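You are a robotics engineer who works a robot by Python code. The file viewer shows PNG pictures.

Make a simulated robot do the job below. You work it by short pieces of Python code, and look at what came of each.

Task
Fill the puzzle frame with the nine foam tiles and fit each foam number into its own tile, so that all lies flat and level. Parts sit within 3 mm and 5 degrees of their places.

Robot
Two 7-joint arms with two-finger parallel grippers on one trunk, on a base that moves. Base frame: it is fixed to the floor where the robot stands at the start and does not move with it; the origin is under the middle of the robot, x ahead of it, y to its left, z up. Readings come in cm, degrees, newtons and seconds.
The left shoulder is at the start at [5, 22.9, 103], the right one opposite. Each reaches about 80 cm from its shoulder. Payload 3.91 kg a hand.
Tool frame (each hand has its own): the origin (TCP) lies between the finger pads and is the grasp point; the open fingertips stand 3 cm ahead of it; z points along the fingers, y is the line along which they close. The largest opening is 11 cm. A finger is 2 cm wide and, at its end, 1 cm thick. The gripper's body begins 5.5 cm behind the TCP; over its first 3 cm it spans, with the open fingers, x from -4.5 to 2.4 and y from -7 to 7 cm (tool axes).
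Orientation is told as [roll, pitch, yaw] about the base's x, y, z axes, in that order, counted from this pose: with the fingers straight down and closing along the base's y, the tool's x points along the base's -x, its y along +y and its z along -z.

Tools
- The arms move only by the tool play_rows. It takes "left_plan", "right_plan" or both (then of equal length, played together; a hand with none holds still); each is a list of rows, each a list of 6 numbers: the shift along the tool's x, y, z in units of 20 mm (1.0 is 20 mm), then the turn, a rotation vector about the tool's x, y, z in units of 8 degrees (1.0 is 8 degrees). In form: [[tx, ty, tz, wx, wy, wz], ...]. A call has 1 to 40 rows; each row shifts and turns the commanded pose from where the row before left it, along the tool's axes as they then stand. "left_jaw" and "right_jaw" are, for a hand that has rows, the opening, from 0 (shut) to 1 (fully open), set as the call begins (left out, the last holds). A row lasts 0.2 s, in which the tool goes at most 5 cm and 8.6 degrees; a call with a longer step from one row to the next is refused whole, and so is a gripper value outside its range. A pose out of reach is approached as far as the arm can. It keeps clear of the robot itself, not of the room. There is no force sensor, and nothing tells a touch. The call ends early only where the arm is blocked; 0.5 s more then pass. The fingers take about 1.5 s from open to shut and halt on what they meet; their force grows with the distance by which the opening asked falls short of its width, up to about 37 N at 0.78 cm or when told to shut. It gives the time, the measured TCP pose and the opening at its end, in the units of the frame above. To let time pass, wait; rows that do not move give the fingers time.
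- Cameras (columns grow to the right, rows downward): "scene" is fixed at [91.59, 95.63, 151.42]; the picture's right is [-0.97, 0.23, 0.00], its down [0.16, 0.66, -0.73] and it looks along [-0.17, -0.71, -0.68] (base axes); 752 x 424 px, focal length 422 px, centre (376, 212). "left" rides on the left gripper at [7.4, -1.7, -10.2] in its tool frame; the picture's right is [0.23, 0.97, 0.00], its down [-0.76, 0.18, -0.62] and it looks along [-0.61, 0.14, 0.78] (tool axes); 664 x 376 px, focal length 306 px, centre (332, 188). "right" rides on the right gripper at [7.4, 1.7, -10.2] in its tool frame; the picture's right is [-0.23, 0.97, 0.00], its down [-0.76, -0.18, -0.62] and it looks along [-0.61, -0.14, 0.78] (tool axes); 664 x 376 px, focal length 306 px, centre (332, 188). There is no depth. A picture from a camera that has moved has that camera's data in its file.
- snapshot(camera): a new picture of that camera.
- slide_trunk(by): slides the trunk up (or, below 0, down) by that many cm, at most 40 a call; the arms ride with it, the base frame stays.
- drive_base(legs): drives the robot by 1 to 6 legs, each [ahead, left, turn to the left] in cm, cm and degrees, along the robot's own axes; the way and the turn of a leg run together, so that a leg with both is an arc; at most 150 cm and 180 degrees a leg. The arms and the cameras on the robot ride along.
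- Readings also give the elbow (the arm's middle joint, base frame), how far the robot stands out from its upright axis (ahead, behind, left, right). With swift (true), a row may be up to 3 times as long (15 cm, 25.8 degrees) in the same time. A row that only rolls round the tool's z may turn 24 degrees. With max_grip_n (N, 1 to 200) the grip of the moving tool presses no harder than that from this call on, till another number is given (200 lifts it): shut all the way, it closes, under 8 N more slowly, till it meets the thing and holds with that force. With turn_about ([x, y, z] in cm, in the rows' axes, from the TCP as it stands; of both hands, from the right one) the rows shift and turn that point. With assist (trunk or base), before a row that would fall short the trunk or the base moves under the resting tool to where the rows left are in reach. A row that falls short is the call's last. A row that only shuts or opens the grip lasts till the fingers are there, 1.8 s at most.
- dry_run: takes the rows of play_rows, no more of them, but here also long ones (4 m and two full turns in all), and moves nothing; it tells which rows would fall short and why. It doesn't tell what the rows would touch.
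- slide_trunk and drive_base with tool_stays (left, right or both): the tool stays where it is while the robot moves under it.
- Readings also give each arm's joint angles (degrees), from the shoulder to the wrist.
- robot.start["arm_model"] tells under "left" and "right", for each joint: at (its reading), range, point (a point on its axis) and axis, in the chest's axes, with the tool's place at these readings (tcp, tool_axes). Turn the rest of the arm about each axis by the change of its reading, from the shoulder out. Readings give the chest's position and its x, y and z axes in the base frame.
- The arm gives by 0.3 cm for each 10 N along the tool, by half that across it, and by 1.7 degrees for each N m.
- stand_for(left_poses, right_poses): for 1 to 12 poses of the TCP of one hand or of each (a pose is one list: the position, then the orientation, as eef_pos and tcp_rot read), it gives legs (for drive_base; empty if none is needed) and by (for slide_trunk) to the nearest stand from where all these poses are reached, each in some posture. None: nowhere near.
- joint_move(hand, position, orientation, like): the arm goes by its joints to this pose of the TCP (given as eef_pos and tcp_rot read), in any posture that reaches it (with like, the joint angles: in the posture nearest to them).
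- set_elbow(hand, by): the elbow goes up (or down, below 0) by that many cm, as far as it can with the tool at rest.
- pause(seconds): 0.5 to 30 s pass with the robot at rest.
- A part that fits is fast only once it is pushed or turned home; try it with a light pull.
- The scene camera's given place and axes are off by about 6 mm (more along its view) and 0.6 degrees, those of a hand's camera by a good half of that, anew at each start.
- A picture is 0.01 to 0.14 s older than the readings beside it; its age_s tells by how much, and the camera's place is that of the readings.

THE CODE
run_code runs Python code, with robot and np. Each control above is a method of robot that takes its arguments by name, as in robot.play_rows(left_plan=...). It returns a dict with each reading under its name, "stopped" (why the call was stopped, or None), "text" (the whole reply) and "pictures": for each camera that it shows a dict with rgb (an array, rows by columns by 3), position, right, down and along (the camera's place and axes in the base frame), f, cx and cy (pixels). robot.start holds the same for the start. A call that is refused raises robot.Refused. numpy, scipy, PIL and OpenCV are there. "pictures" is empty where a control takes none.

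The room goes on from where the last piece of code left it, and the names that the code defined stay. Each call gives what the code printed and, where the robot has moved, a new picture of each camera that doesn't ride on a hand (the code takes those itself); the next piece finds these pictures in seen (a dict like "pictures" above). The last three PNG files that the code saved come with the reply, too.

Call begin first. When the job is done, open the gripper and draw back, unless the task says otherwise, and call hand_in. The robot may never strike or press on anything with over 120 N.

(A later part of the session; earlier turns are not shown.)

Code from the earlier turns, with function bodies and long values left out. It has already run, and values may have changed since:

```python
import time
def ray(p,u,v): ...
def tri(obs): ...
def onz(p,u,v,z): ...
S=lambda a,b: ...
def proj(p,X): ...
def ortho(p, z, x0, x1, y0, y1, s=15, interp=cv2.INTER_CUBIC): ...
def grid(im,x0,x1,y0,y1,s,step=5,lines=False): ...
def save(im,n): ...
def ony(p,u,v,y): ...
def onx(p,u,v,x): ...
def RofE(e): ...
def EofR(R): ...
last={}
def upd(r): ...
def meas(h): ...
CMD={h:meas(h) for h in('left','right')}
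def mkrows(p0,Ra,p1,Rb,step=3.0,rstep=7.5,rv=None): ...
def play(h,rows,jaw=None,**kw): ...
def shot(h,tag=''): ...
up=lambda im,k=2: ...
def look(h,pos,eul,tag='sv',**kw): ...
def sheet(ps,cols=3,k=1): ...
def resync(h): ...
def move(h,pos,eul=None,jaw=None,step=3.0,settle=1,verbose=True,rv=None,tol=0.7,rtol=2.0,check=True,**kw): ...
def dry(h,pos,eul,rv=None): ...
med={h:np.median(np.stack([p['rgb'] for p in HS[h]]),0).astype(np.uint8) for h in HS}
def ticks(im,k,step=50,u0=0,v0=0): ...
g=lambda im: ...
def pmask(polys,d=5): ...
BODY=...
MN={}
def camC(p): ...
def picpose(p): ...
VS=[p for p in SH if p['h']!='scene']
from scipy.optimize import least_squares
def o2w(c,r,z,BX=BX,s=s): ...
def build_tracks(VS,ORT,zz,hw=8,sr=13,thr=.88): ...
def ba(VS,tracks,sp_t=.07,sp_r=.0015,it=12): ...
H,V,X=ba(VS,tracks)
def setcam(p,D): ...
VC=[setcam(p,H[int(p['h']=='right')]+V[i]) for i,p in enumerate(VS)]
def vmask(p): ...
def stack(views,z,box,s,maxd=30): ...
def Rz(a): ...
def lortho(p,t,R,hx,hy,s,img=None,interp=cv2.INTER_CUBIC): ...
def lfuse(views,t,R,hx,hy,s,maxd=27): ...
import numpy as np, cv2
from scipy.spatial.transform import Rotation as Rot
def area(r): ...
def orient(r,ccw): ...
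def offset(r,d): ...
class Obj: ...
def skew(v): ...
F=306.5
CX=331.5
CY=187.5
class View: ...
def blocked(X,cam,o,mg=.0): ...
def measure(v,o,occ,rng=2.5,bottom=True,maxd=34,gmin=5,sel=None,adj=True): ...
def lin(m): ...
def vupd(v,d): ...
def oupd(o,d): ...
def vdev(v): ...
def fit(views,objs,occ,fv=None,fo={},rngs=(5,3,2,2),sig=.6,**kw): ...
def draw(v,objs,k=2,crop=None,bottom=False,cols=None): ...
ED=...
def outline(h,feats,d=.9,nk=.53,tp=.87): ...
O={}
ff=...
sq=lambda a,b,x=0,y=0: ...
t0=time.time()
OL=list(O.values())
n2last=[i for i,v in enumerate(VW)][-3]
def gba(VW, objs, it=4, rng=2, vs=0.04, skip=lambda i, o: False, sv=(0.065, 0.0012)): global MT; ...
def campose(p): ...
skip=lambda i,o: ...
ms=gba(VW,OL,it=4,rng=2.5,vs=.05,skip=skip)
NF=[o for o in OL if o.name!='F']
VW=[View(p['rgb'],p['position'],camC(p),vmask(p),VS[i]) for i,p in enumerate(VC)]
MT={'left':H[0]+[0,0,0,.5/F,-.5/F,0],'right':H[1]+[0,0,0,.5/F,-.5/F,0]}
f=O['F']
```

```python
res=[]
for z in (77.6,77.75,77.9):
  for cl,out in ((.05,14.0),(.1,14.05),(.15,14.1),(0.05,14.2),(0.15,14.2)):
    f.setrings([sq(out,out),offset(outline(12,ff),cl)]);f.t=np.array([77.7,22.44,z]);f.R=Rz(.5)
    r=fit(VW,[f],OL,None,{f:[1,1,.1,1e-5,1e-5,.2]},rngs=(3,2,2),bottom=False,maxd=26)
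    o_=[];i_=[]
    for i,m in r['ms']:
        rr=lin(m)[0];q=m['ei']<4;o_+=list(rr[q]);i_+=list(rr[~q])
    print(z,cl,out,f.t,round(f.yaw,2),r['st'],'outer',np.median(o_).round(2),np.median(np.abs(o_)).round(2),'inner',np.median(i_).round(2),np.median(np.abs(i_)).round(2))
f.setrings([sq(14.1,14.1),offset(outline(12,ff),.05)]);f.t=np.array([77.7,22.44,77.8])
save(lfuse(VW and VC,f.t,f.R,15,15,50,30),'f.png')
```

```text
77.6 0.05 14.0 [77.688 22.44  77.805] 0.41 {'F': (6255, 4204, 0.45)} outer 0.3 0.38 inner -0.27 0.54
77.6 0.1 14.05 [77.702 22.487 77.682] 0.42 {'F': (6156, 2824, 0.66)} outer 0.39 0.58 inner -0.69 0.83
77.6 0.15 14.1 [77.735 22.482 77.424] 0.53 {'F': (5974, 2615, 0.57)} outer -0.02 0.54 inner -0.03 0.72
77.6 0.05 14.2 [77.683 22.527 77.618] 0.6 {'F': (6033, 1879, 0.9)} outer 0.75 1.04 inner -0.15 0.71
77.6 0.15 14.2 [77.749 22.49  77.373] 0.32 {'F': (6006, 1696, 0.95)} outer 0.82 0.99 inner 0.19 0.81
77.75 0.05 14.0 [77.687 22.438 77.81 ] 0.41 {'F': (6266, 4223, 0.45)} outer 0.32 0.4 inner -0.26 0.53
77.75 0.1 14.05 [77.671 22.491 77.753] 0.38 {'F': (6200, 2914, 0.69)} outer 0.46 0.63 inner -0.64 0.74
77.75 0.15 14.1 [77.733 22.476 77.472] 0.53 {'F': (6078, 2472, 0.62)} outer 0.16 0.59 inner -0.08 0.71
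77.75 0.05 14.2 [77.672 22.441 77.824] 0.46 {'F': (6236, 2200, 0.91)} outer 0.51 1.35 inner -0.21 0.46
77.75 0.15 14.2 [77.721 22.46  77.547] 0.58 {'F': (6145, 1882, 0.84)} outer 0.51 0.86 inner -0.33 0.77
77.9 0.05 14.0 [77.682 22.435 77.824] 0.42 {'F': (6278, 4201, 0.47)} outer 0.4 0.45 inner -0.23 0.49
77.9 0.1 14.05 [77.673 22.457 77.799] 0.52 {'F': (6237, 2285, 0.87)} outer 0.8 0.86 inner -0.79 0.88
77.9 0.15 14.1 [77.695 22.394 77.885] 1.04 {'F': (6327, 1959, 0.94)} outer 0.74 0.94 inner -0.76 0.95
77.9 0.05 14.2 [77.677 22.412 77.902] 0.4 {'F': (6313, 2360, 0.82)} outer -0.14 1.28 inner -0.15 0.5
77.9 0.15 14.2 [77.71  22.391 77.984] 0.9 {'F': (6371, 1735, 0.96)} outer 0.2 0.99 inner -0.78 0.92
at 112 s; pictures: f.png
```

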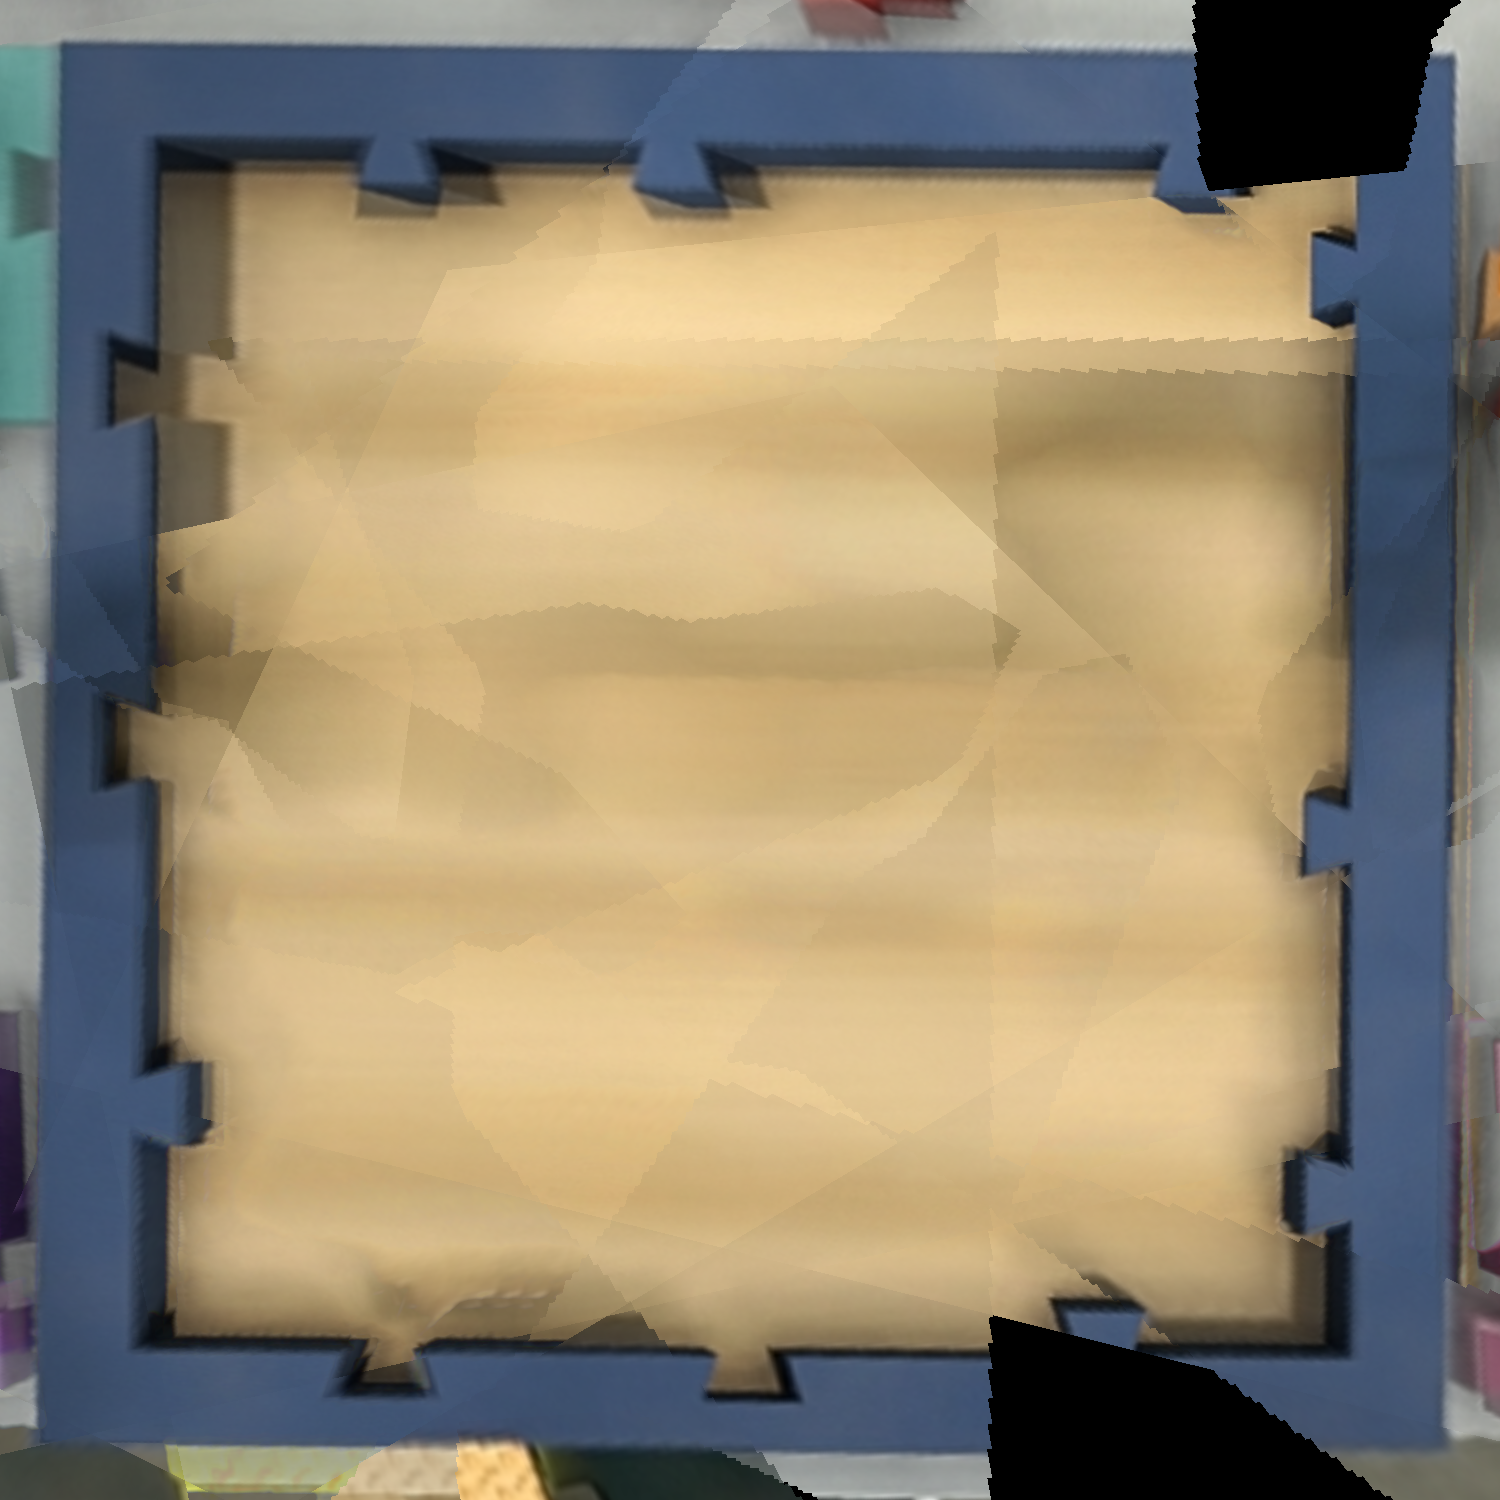

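```python
f.setrings([sq(14,14),offset(outline(12,ff),.05)]);f.t=np.array([77.685,22.436,77.82]);f.R=Rz(.41);f.th=.95
for o in NF: o.t[2]=76.96;o.th=.95
ms=gba(VW,OL,it=5,rng=2.5,vs=.04,skip=skip)
ms=gba(VW,OL,it=2,rng=2,vs=.04,skip=skip)
for k,o in O.items(): print(k,o.t.round(3),round(o.yaw,2),round(o.th,3),np.abs(o.V-o.V0).max().round(2))
print(MT)
for nm,f_ in [('sil',lambda m:(m['isb']==0)&~m['crease']),('crease',lambda m:m['crease']),('bot',lambda m:m['isb']>0)]:
    for h in('left','right'):
        r=np.concatenate([lin(m)[0][f_(m)] for i,m in ms if m['v'].p['h']==h]);print(nm,h,len(r),np.median(r).round(3),np.median(np.abs(r)).round(3))
# radial residual pattern
for h in('left','right'):
    q=np.concatenate([m['q'] for i,m in ms if m['v'].p['h']==h])-[CX,CY];N=np.concatenate([m['N'] for i,m in ms if m['v'].p['h']==h]);r=np.concatenate([lin(m)[0] for i,m in ms if m['v'].p['h']==h])
    rad=np.linalg.norm(q,axis=1);c=(N*q).sum(1)/rad
    print(h,[(a,round(float(np.median((r/c)[(rad>=a)&(rad<a+50)&(np.abs(c)>.7)])),3)) for a in range(0,350,50)])
print(np.c_[f.V0,f.V].round(2)[:20]);print(np.c_[O['T5'].V0,O['T5'].V].round(2)[:20])
save(sheet([draw(VW[i],OL,3,(0,0,660,250)) for i in (10,38)],1),'o.png')
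```

```text
0 36193 0.2146065547180892 0.8955875445528141
1 35629 0.16979266300731843 0.940048836621853
2 35586 0.16759666790528258 0.945456078233013
3 35632 0.1672129601811709 0.9456668163448586
4 35724 0.16620690892733597 0.9466185197626246
view dev [0.057 0.052 0.06 ] [0.033 0.047 0.047]
mount sd [0.017 0.034 0.055 0.001 0.    0.001 0.017 0.035 0.054 0.    0.001 0.001]
0 35987 0.16618338373632968 0.9502320282324173
1 36090 0.16521050135914916 0.9526738708783596
view dev [0.056 0.051 0.061] [0.033 0.045 0.047]
mount sd [0.017 0.034 0.055 0.    0.    0.001 0.017 0.034 0.054 0.    0.001 0.001]
T1 [88.301  2.781 76.964] -2.62 0.9 0.07
T2 [76.834 51.786 77.033] 0.35 0.937 0.07
T3 [68.302  2.661 76.957] -176.59 0.952 0.07
T4 [97.978 52.024 77.024] -2.75 0.937 0.05
T5 [78.366 -7.075 76.955] 0.35 0.93 0.05
T6 [68.07  42.073 76.991] 3.4 0.92 0.06
T7 [98.378 22.555 77.001] 177.39 0.929 0.04
T8 [88.063 42.204 76.992] 0.39 0.936 0.07
T9 [99.197 -0.532 76.951] 3.01 0.856 0.04
F [77.693 22.424 77.882] 0.36 0.928 0.07
N4 [98.223 43.452 76.986] -88.39 0.906 0.08
N3 [97.19  36.457 76.995] -11.93 0.933 0.04
N1 [89.351 50.955 77.011] 25.49 0.954 0.04
N7 [79.602 43.335 77.002] -79.62 0.91 0.04
N5 [67.541 50.575 76.961] 0.79 0.961 0.07
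N6 [98.298  8.784 76.945] 47.69 0.862 0.04
N8 [87.476 -4.765 76.959] -85.19 0.915 0.06
N9 [79.615  1.858 76.963] 100.81 0.926 0.05
N2 [70.031 -6.771 76.946] -48.1 0.922 0.06
{'left': array([-0.233,  0.116,  0.348,  0.003, -0.004, -0.006]), 'right': array([ 0.408, -0.077, -0.386, -0.005,  0.007, -0.001])}
sil left 8965 0.019 0.162
sil right 9854 -0.008 0.134
crease left 4534 0.086 0.163
crease right 4622 -0.008 0.216
bot left 4018 0.001 0.149
bot right 4097 0.05 0.243
left [(0, -0.004), (50, -0.062), (100, -0.038), (150, 0.002), (200, 0.019), (250, 0.067), (300, 0.085)]
right [(0, -0.014), (50, -0.001), (100, 0.003), (150, -0.015), (200, 0.007), (250, 0.007), (300, 0.08)]
[[-14.   -14.   -13.98 -13.96]
 [ 14.   -14.    13.97 -13.97]
 [ 14.    14.    13.96  13.96]
 [-14.    14.   -13.96  13.96]
 [ 12.05  12.05  12.08  12.07]
 [ 12.05   7.66  12.09   7.69]
 [ 11.15   8.    11.18   8.  ]
 [ 11.15   6.4   11.18   6.4 ]
 [ 12.05   6.74  12.05   6.72]
 [ 12.05   2.06  12.06   2.09]
 [ 11.15   2.4   11.13   2.42]
 [ 11.15   0.8   11.12   0.79]
 [ 12.05   1.14  12.01   1.11]
 [ 12.05  -8.34  12.02  -8.28]
 [ 11.15  -8.    11.12  -7.98]
 [ 11.15  -9.6   11.13  -9.6 ]
 [ 12.05  -9.26  12.04  -9.29]
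 [ 12.05 -12.05  12.   -12.07]
 [ 10.06 -12.05  10.09 -12.07]
 [ 10.4  -11.15  10.43 -11.17]]
[[ 2.06  3.95  2.11  3.93]
 [ 2.4   4.85  2.43  4.84]
 [ 0.8   4.85  0.77  4.83]
 [ 1.14  3.95  1.1   3.94]
 [-3.95  3.95 -3.96  3.93]
 [-3.95  1.4  -3.95  1.45]
 [-3.05  1.74 -3.06  1.78]
 [-3.05 -0.14 -3.05 -0.19]
 [-3.95  0.2  -3.96  0.14]
 [-3.95 -3.95 -3.96 -3.95]
 [ 0.34 -3.95  0.33 -3.94]
 [ 0.   -4.85 -0.01 -4.85]
 [ 1.6  -4.85  1.62 -4.85]
 [ 1.26 -3.95  1.29 -3.94]
 [ 3.95 -3.95  3.94 -3.94]
 [ 3.95  1.14  3.95  1.09]
 [ 4.85  0.8   4.84  0.77]
 [ 4.85  2.4   4.85  2.42]
 [ 3.95  2.06  3.95  2.07]
 [ 3.95  3.95  3.95  3.94]]
at 112 s; pictures: o.png
```

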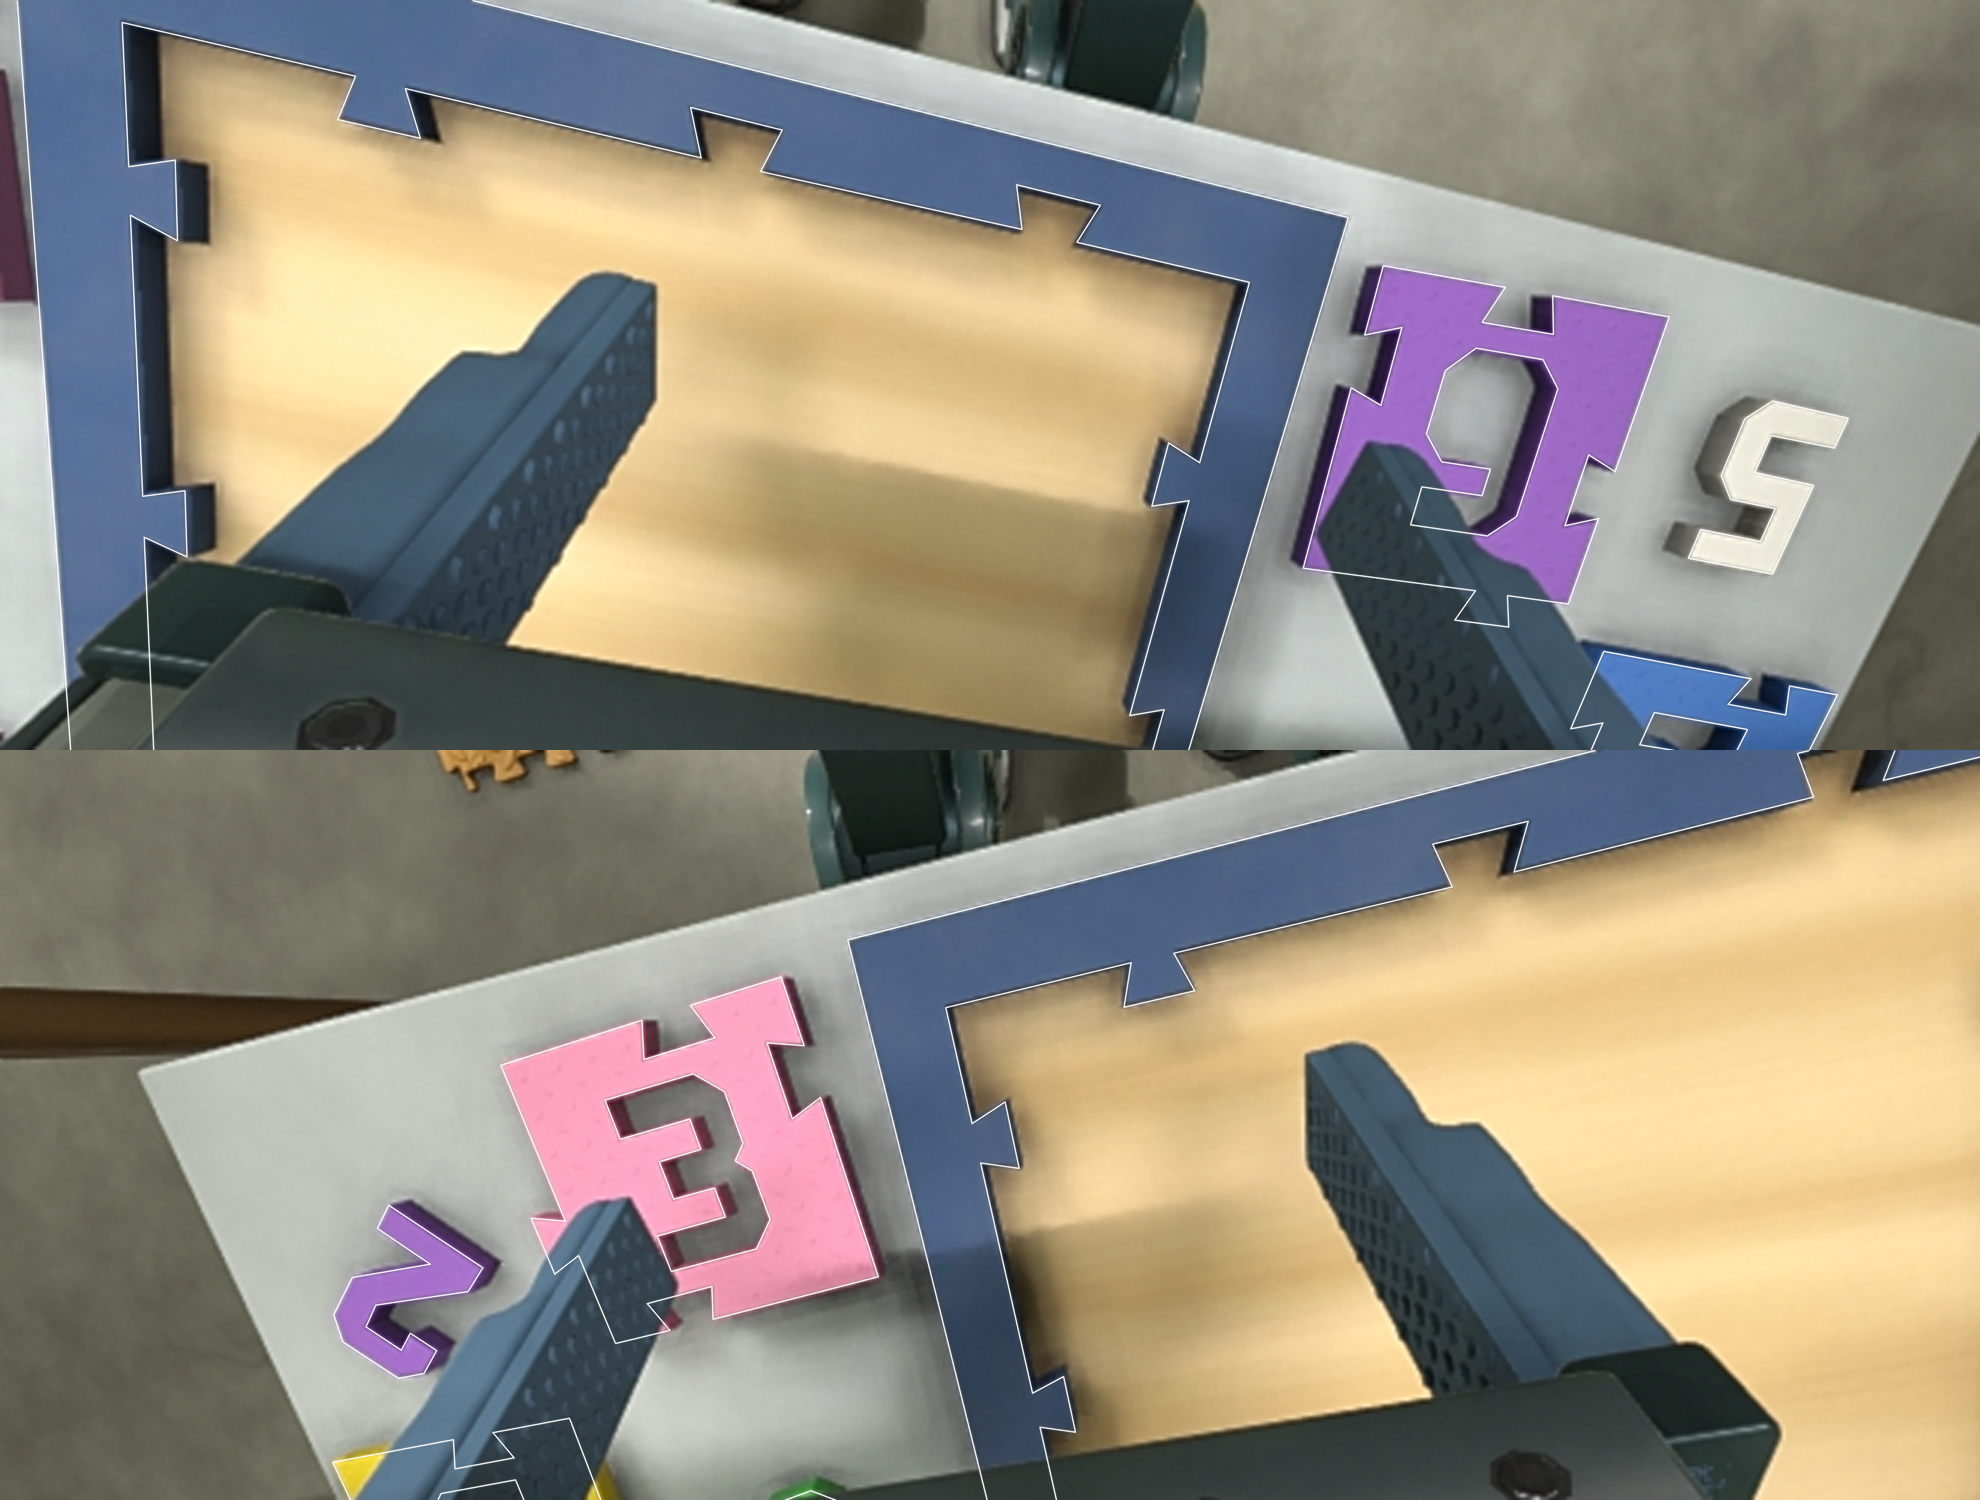

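```python
best=[]
for nk in np.arange(.52,.64,.01):
  for tp in np.arange(.86,.96,.01):
    for cl in (.04,.05,.06,.07):
        e=np.mean([np.mean((offset(outline(4,[[q] for q in ED[i]],.9,nk,tp),-cl)-O['T%d'%i].rings[0])**2) for i in range(1,10)]);best.append((e**.5,nk,tp,cl))
print(sorted(best)[:3]);_,nk,tp,cl=sorted(best)[0]
for i in range(1,10):
    o=O['T%d'%i];o.setrings([offset(outline(4,[[q] for q in ED[i]],.9,nk,tp),-cl),o.rings[1]])
    n=O['N%d'%i];n.setrings(n.rings)
f.setrings([sq(13.965,13.965),offset(outline(12,ff,.9,nk,tp),cl)])
ms=gba(VW,OL,it=3,rng=2,vs=.002,skip=skip)
for k,o in O.items(): print(k,o.t.round(3),round(o.yaw,2),round(o.th,3))
for i in range(1,10):
    T=O['T%d'%i];n=O['N%d'%i];r=n.rings[0];pts=np.vstack([r*(1-a)+np.roll(r,-1,0)*a for a in(.25,.5,.75)])
    d=np.array([cv2.pointPolygonTest(T.rings[1].astype(np.float32),tuple(map(float,q)),True) for q in pts]);print(i,'clear',d.min().round(3),d.mean().round(3),d.max().round(3))
print(O['T8'].rings[1].round(2).tolist());print([r.round(2).tolist() for r in O['N8'].rings])
def mount(h):
    t,C=MN[h];D=MT[h];return t+C@D[:3],C@Rot.from_rotvec(D[3:]).as_matrix()
for h in MN: print(h,mount(h))
ims=[]
for h,cs in (('left',[(190,80),(425,135)]),('right',[(180,135),(420,85)])):
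    for u,v in cs: ims.append(ticks(up(med[h][v:v+60,u:u+60],12),12,10,u,v))
save(sheet(ims,2),'o.png')
```

```text
[(np.float64(0.013354207986293476), np.float64(0.5700000000000001), np.float64(0.9), 0.06), (np.float64(0.013576756418050031), np.float64(0.56), np.float64(0.9), 0.06), (np.float64(0.013896958426513374), np.float64(0.5700000000000001), np.float64(0.89), 0.06)]
0 36219 0.18254582491344895 0.944697534443248
1 36159 0.18106130368711898 0.9450206034458918
2 36147 0.18178243626816212 0.9445320496860043
view dev [0.056 0.051 0.061] [0.036 0.047 0.049]
mount sd [0.016 0.033 0.054 0.    0.    0.001 0.016 0.034 0.054 0.    0.    0.001]
T1 [88.294  2.78  76.962] -2.71 0.907
T2 [76.835 51.796 77.018] 0.32 0.929
T3 [68.294  2.669 76.949] -176.61 0.943
T4 [98.001 52.032 77.012] -2.74 0.932
T5 [78.357 -7.07  76.968] 0.32 0.933
T6 [68.068 42.075 76.984] 3.35 0.921
T7 [98.385 22.54  76.984] 177.35 0.924
T8 [88.069 42.193 76.984] 0.38 0.935
T9 [99.167 -0.534 76.966] 3.03 0.852
F [77.688 22.425 77.874] 0.34 0.915
N4 [98.228 43.443 76.976] -88.46 0.908
N3 [97.196 36.447 76.979] -11.96 0.935
N1 [89.359 50.955 76.995] 25.47 0.957
N7 [79.604 43.333 76.992] -79.64 0.91
N5 [67.543 50.579 76.951] 0.78 0.963
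N6 [98.286  8.773 76.945] 47.67 0.86
N8 [87.467 -4.763 76.963] -85.22 0.913
N9 [79.611  1.862 76.966] 100.77 0.927
N2 [70.029 -6.766 76.952] -48.08 0.919
1 clear 0.088 0.105 0.115
2 clear 0.07 0.11 0.144
3 clear 0.099 0.112 0.124
4 clear 0.052 0.102 0.165
5 clear 0.081 0.104 0.143
6 clear 0.066 0.099 0.127
7 clear 0.078 0.102 0.13
8 clear 0.087 0.105 0.134
9 clear 0.064 0.091 0.115
[[2.38, 0.92], [2.38, -0.96], [1.76, -1.6], [0.41, -1.61], [0.02, -1.23], [-0.37, -1.6], [-1.71, -1.61], [-2.36, -0.97], [-2.37, 0.91], [-1.74, 1.56], [-0.35, 1.57], [0.02, 1.18], [0.39, 1.55], [1.78, 1.55]]
[[[1.71, 1.42], [0.43, 1.46], [0.02, 1.04], [-0.4, 1.45], [-1.69, 1.45], [-2.26, 0.87], [-2.25, -0.94], [-1.67, -1.51], [-0.41, -1.5], [0.01, -1.09], [0.44, -1.51], [1.72, -1.5], [2.28, -0.92], [2.27, 0.85]], [[-1.42, 0.49], [-0.45, 0.5], [-0.44, -0.53], [-1.41, -0.52]], [[0.47, 0.51], [1.45, 0.51], [1.46, -0.52], [0.49, -0.52]]]
left (array([ 7.03 , -1.884, -9.948]), array([[ 0.229, -0.762, -0.606],
       [ 0.973,  0.184,  0.137],
       [ 0.007, -0.621,  0.784]]))
right (array([  7.593,   2.208, -10.4  ]), array([[-0.223, -0.759, -0.612],
       [ 0.975, -0.177, -0.136],
       [-0.005, -0.627,  0.779]]))
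at 112 s; pictures: o.png
```

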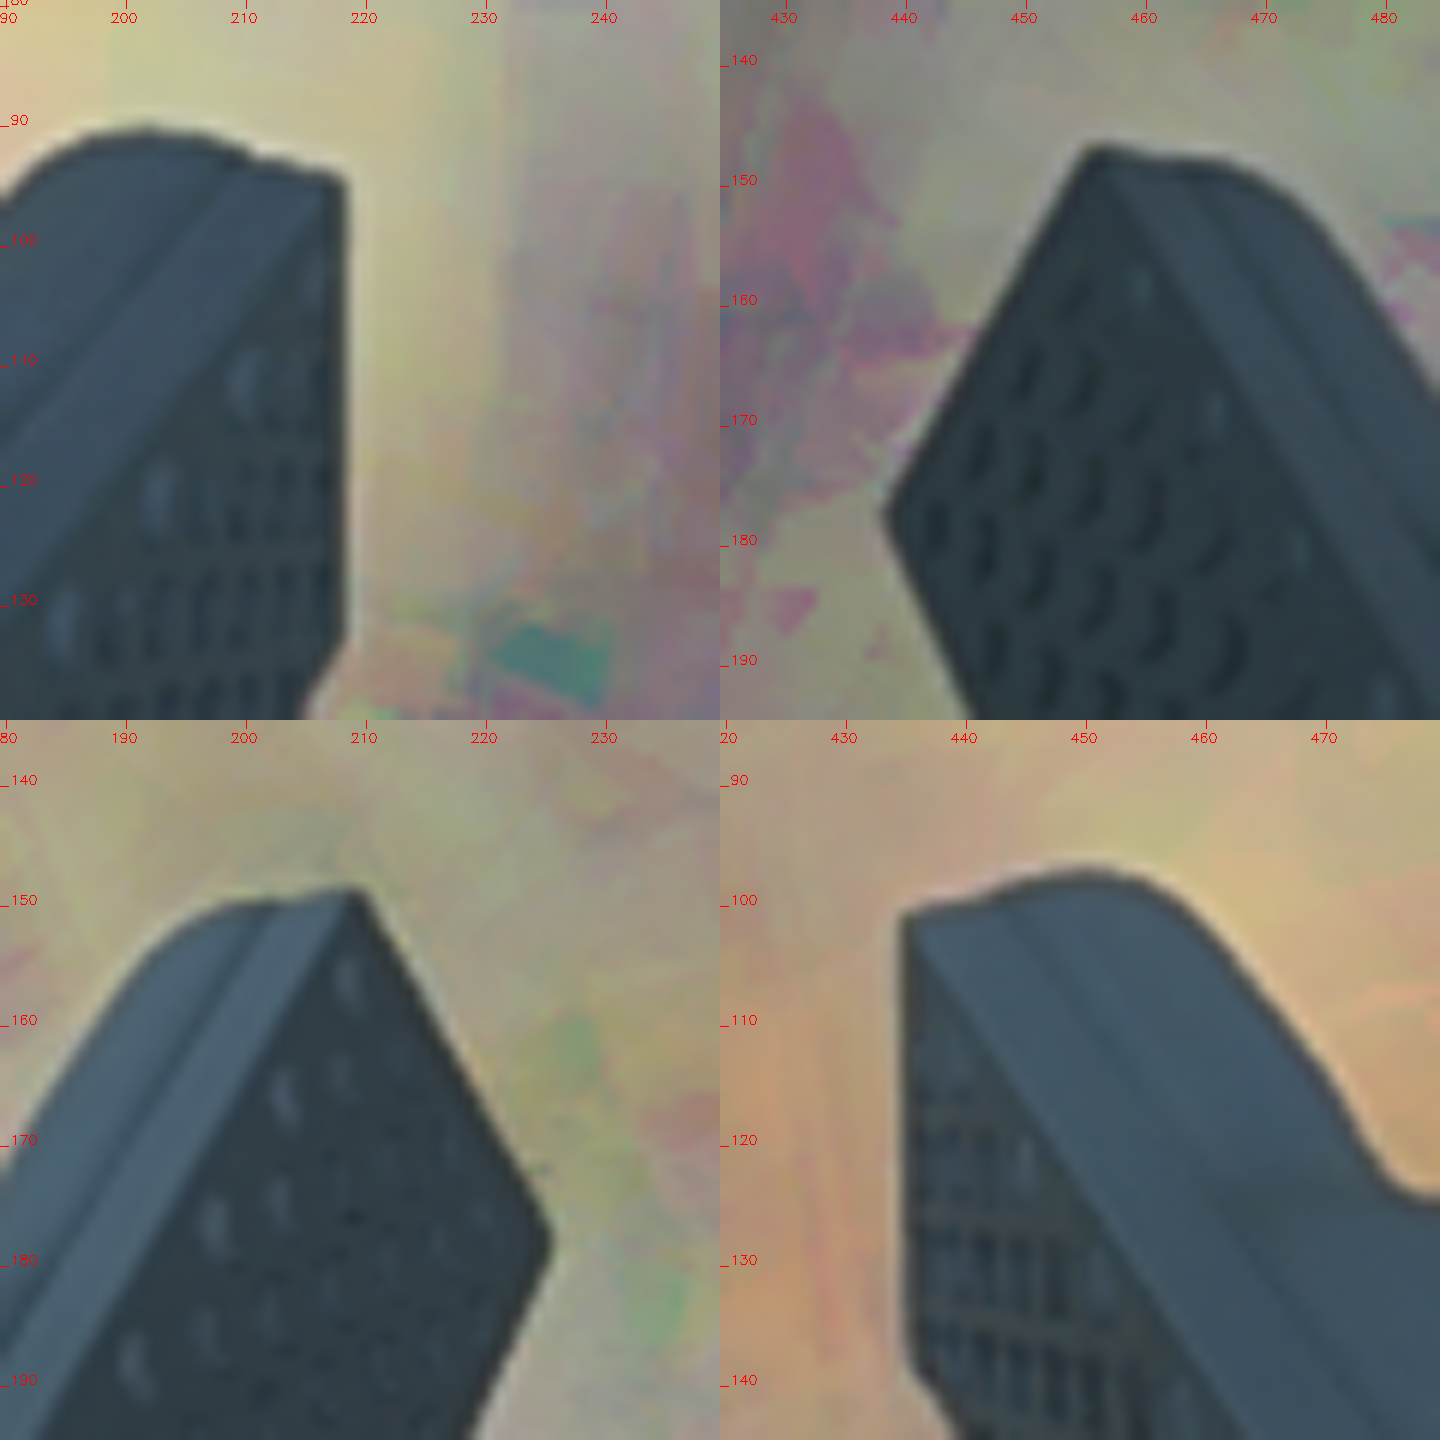

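```python
tips={'left':[(218.4,94.2,-1),(218.4,132.8,-1),(455.5,146.3,1),(438.0,177.3,1)],'right':[(209.5,148.3,-1),(225.8,178.0,-1),(434.5,100.7,1),(434.8,138.2,1)]}
for h in tips:
    t,C=mount(h)
    for u,v,sg in tips[h]:
        d=C@[(u-CX)/F,(v-CY)/F,1];print(h,(t+d*(sg*5.5-t[1])/d[1]).round(3),(t+d*(3-t[2])/d[2]).round(3))
    def fn(x):
        P_=np.array([[x[3]*a+x[0],sg*5.5+x[1],x[2]] for a,(u,v,sg) in zip((1,-1,1,-1),tips[h])]);Y=(P_-t)@C
        return (np.c_[CX+F*Y[:,0]/Y[:,2],CY+F*Y[:,1]/Y[:,2]]-np.array(tips[h])[:,:2]).ravel()
    r=least_squares(fn,[0,0,3,1]);print(h,r.x,r.fun)
# finger profile (left hand, -y finger, face x=+1)
t,C=mount('left')
for u,v in [(202,90),(194,92),(172,116),(152,117),(132,141),(80,187),(60,186),(110,193)]:
    d=C@[(u-CX)/F,(v-CY)/F,1];print((t+d*(1-t[0])/d[0]).round(2))
# wall
for i in (5,6,13,33,34): print(i,VW[i].pos.round(1))
save(sheet([ticks(up(VW[i].rgb[100:260,100:560],4),4,20,100,100) for i in (5,33)],1),'o.png')
```

```text
left [ 1.078 -5.5    2.662] [ 0.918 -5.597  3.   ]
left [-0.822 -5.5    2.697] [-1.01  -5.587  3.   ]
left [1.039 5.5   2.751] [0.922 5.645 3.   ]
left [-0.853  5.5    2.758] [-1.003  5.641  3.   ]
left [ 0.105 -0.014  2.729  0.944] [ 0.121 -0.026 -0.112 -0.065 -0.032  0.016  0.013  0.087]
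right [ 1.042 -5.5    2.829] [ 0.957 -5.6    3.   ]
right [-0.854 -5.5    2.805] [-0.979 -5.614  3.   ]
right [1.151 5.5   2.623] [0.964 5.595 3.   ]
right [-0.84   5.5    2.698] [-1.035  5.576  3.   ]
right [0.109 0.026 2.767 0.968] [-0.215 -0.02   0.306  0.411 -0.227  0.118  0.179 -0.482]
[ 1.   -6.25  2.88]
[ 1.   -6.46  2.53]
[ 1.   -6.43  0.25]
[ 1.   -6.96 -0.09]
[ 1.   -6.84 -1.7 ]
[ 1.   -6.92 -4.02]
[ 1.   -7.33 -4.1 ]
[ 1.   -6.21 -4.05]
5 [85.9 48.1 96.3]
6 [85.8 37.9 96.2]
13 [85.9 19.9 97.2]
33 [85.5 -0.9 96.2]
34 [85.4  8.1 96.2]
at 112 s; pictures: o.png
```

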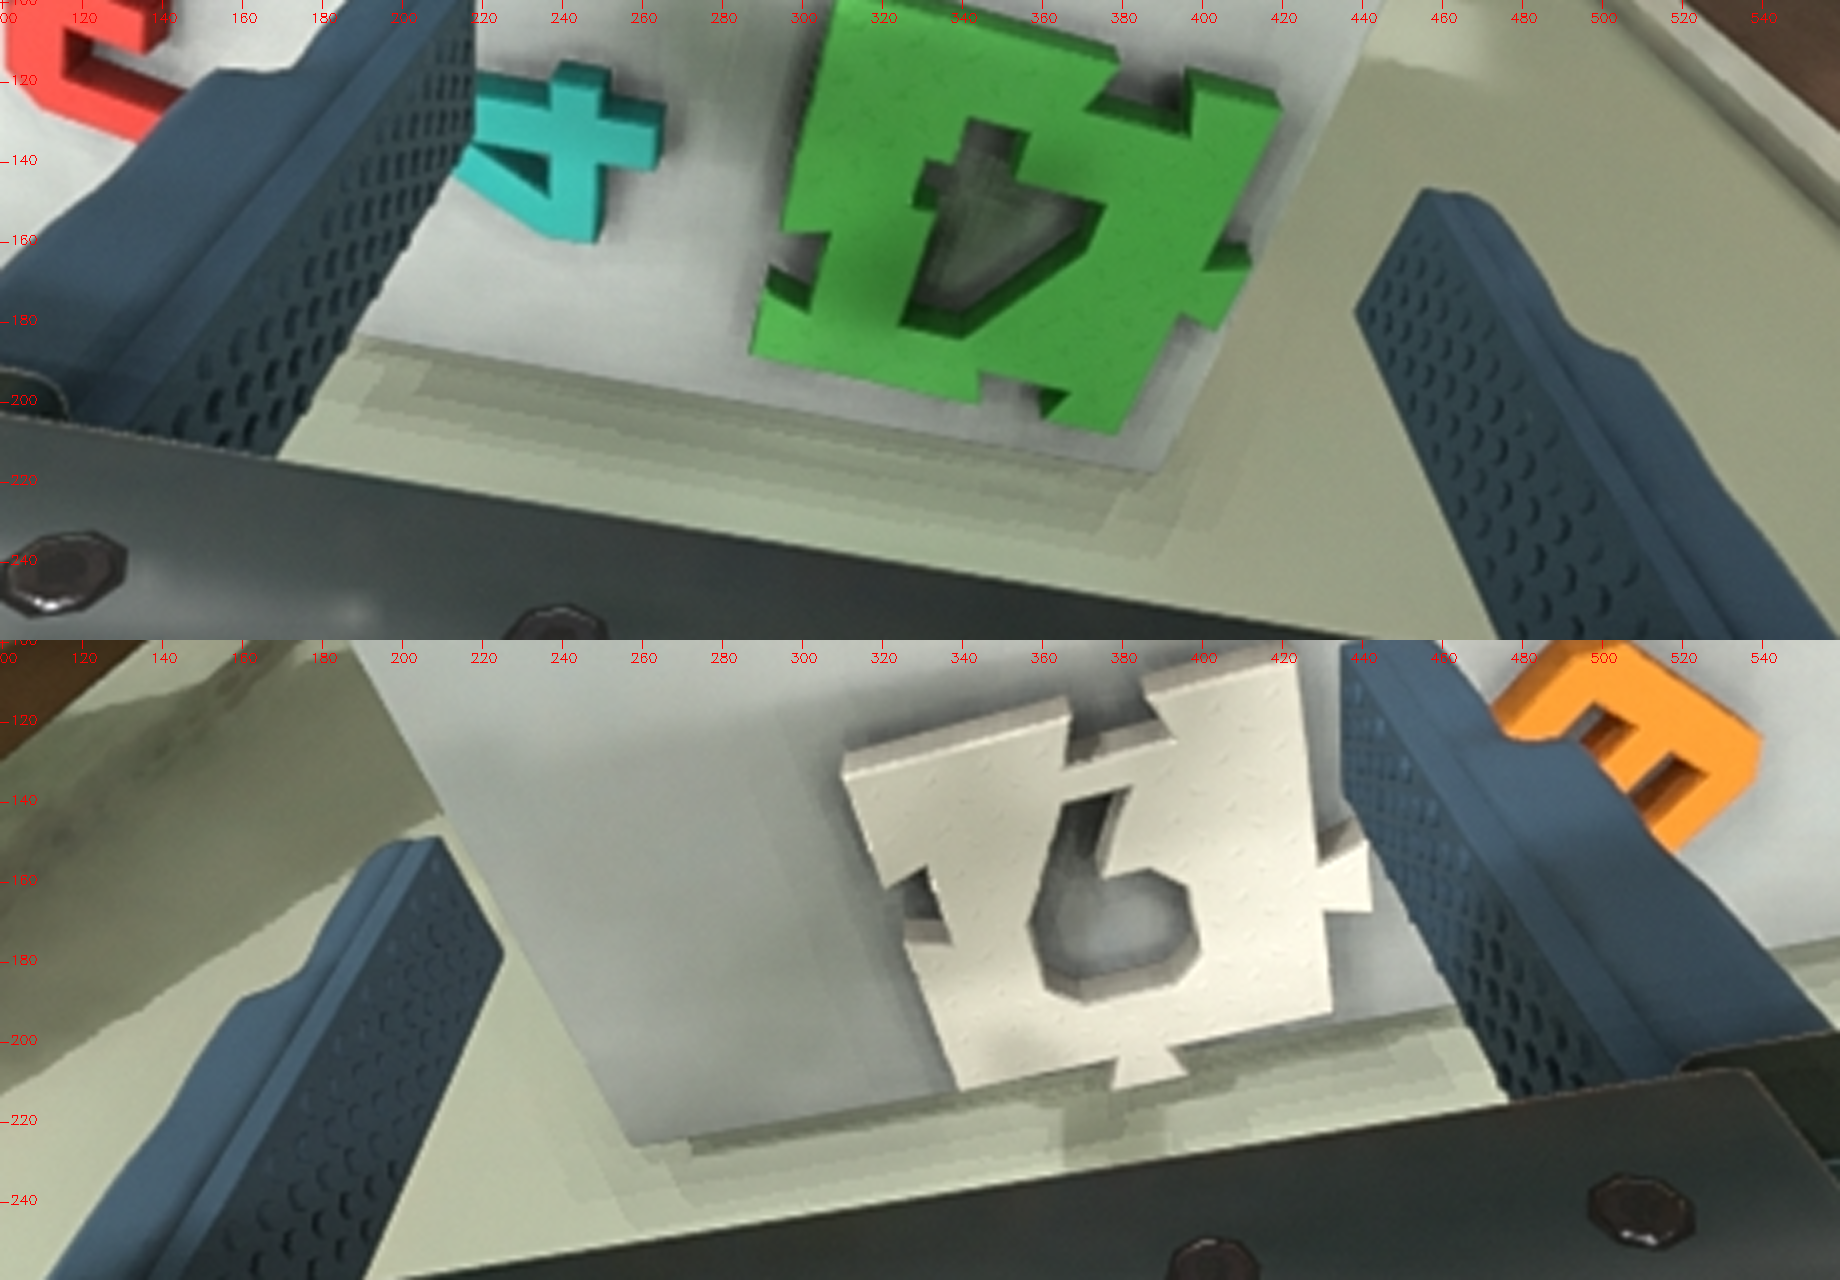

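```python
ZT=76.975;TH=.93
for o in OL:
    o.th=TH
    if o.name!='F': o.t[2]=ZT
def fmask(h,w,mg=5):
    t,C=mount(h);m=np.zeros((376,664),np.uint8);cv2.fillPoly(m,[np.array(BODY[h],np.int32)],1)
    for sg in(-1,1):
        for (xa,y0,y1,z0,z1) in [(1.0,0,1.1,0,3.0),(1.0,0,1.6,-4.2,.2),(1.4,-.3,2.0,-5.5,-3.9)]:
            P_=np.array([[x,sg*(w/2+y),z] for x in(-xa,xa) for y in(y0,y1) for z in(z0,z1)]);Y=(P_-t)@C
            q=np.c_[CX+F*Y[:,0]/Y[:,2],CY+F*Y[:,1]/Y[:,2]];cv2.fillConvexPoly(m,cv2.convexHull(np.round(q).astype(np.int32)),1)
    return 1-cv2.dilate(m,np.ones((mg,mg),np.uint8))
def view(h):
    p=shot(h);pos,C=campose(p);return View(p['rgb'],pos,C,fmask(h,p['w']),p)
def toolpose(v):
    t,C=mount(v.p['h']);R=v.C@C.T;return v.pos-R@t,R
SV=[.08]*3+[.0012]*3
def locate(h,ex=(),fo={},occ=None,rngs=(4,3,2,2),v=None):
    v=v or view(h);objs=[o for o in OL if o not in ex]
    v.res=fit([v],objs,occ or OL,SV,fo,rngs=rngs);v.tool=toolpose(v);return v
def sync(h,v): CMD[h]=(v.tool[0].copy(),v.tool[1].copy())
def safe(h,pos,eul=None,rv=None,**kw):
    r=dry(h,pos,CMD[h][1] if eul is None else eul,rv)
    if 'every row is in reach' not in r['text']: raise RuntimeError(r['text'])
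    return move(h,pos,eul,rv=rv,**kw)
print('table back edge',onz(VW[5].d(),388,218,76.05),onz(VW[33].d(),258,226,76.05))
h='left'
safe(h,[79,35.4,84],[0,0,0],jaw=0,settle=3)
v=locate(h);print(v.tool[0],EofR(v.tool[1]),v.res['st'],v.res['sd'],last['left_width']);sync(h,v)
for z in (81.6,81.2,81.05,80.9,80.8,80.7,80.6,80.5):
    move(h,[79,35.4,z],[0,0,0],step=.5,settle=2,verbose=False)
    v=locate(h);print(z,v.tool[0],EofR(v.tool[1]),picpose(v.p)[0].round(2),last['left_eef_pos'])
save(draw(v,OL,3,(0,0,660,300)),'o.png')
move(h,[79,35.4,84],step=1)
```

```text
table back edge [103.828  57.377  76.05 ] [104.187 -12.187  76.05 ]
left at [79.1  35.21 84.28] [0.1, -0.2, 0.0] err [ 0.1  -0.19  0.28] [ 0.1 -0.2  0. ] w 0.01 t 114.5
[79.202 35.055 84.255] [ 0.11  -0.175  0.047] {'T2': (257, 249, 0.2), 'T6': (28, 16, 0.59), 'T8': (122, 119, 0.23), 'F': (162, 146, 0.18), 'N1': (69, 68, 0.17), 'N7': (106, 96, 0.27)} [0.012 0.017 0.01  0.001 0.001 0.   ] 0.01
81.6 [78.895 35.567 81.5  ] [-0.392 -0.054 -0.024] [78.9  35.55 81.58] [78.96, 35.7, 81.63]
81.2 [78.919 35.565 81.107] [-0.404  0.054 -0.001] [78.83 35.64 81.1 ] [78.97, 35.64, 81.13]
81.05 [78.917 35.567 80.988] [-0.372  0.004  0.003] [78.86 35.59 80.94] [78.99, 35.72, 81.12]
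80.9 [78.914 35.567 80.858] [-0.375 -0.019 -0.022] [78.89 35.67 80.84] [79.02, 35.7, 80.89]
80.8 [78.913 35.565 80.855] [-0.338 -0.035 -0.02 ] [78.9  35.67 80.84] [79.02, 35.7, 80.89]
80.7 [78.914 35.564 80.855] [-0.322 -0.031 -0.024] [78.9  35.67 80.84] [79.02, 35.7, 80.89]
80.6 [78.913 35.564 80.854] [-0.309 -0.037 -0.021] [78.9  35.67 80.83] [79.02, 35.7, 80.89]
80.5 [78.914 35.563 80.851] [-0.284 -0.049 -0.017] [78.9  35.67 80.84] [79.02, 35.7, 80.89]
left at [78.82 35.61 84.11] [-0.4, 0.0, -0.2] err [-0.18  0.21  0.11] [-0.4  0.  -0.2] w 0.01 t 122.4
at 122 s; pictures: scene, o.png
```

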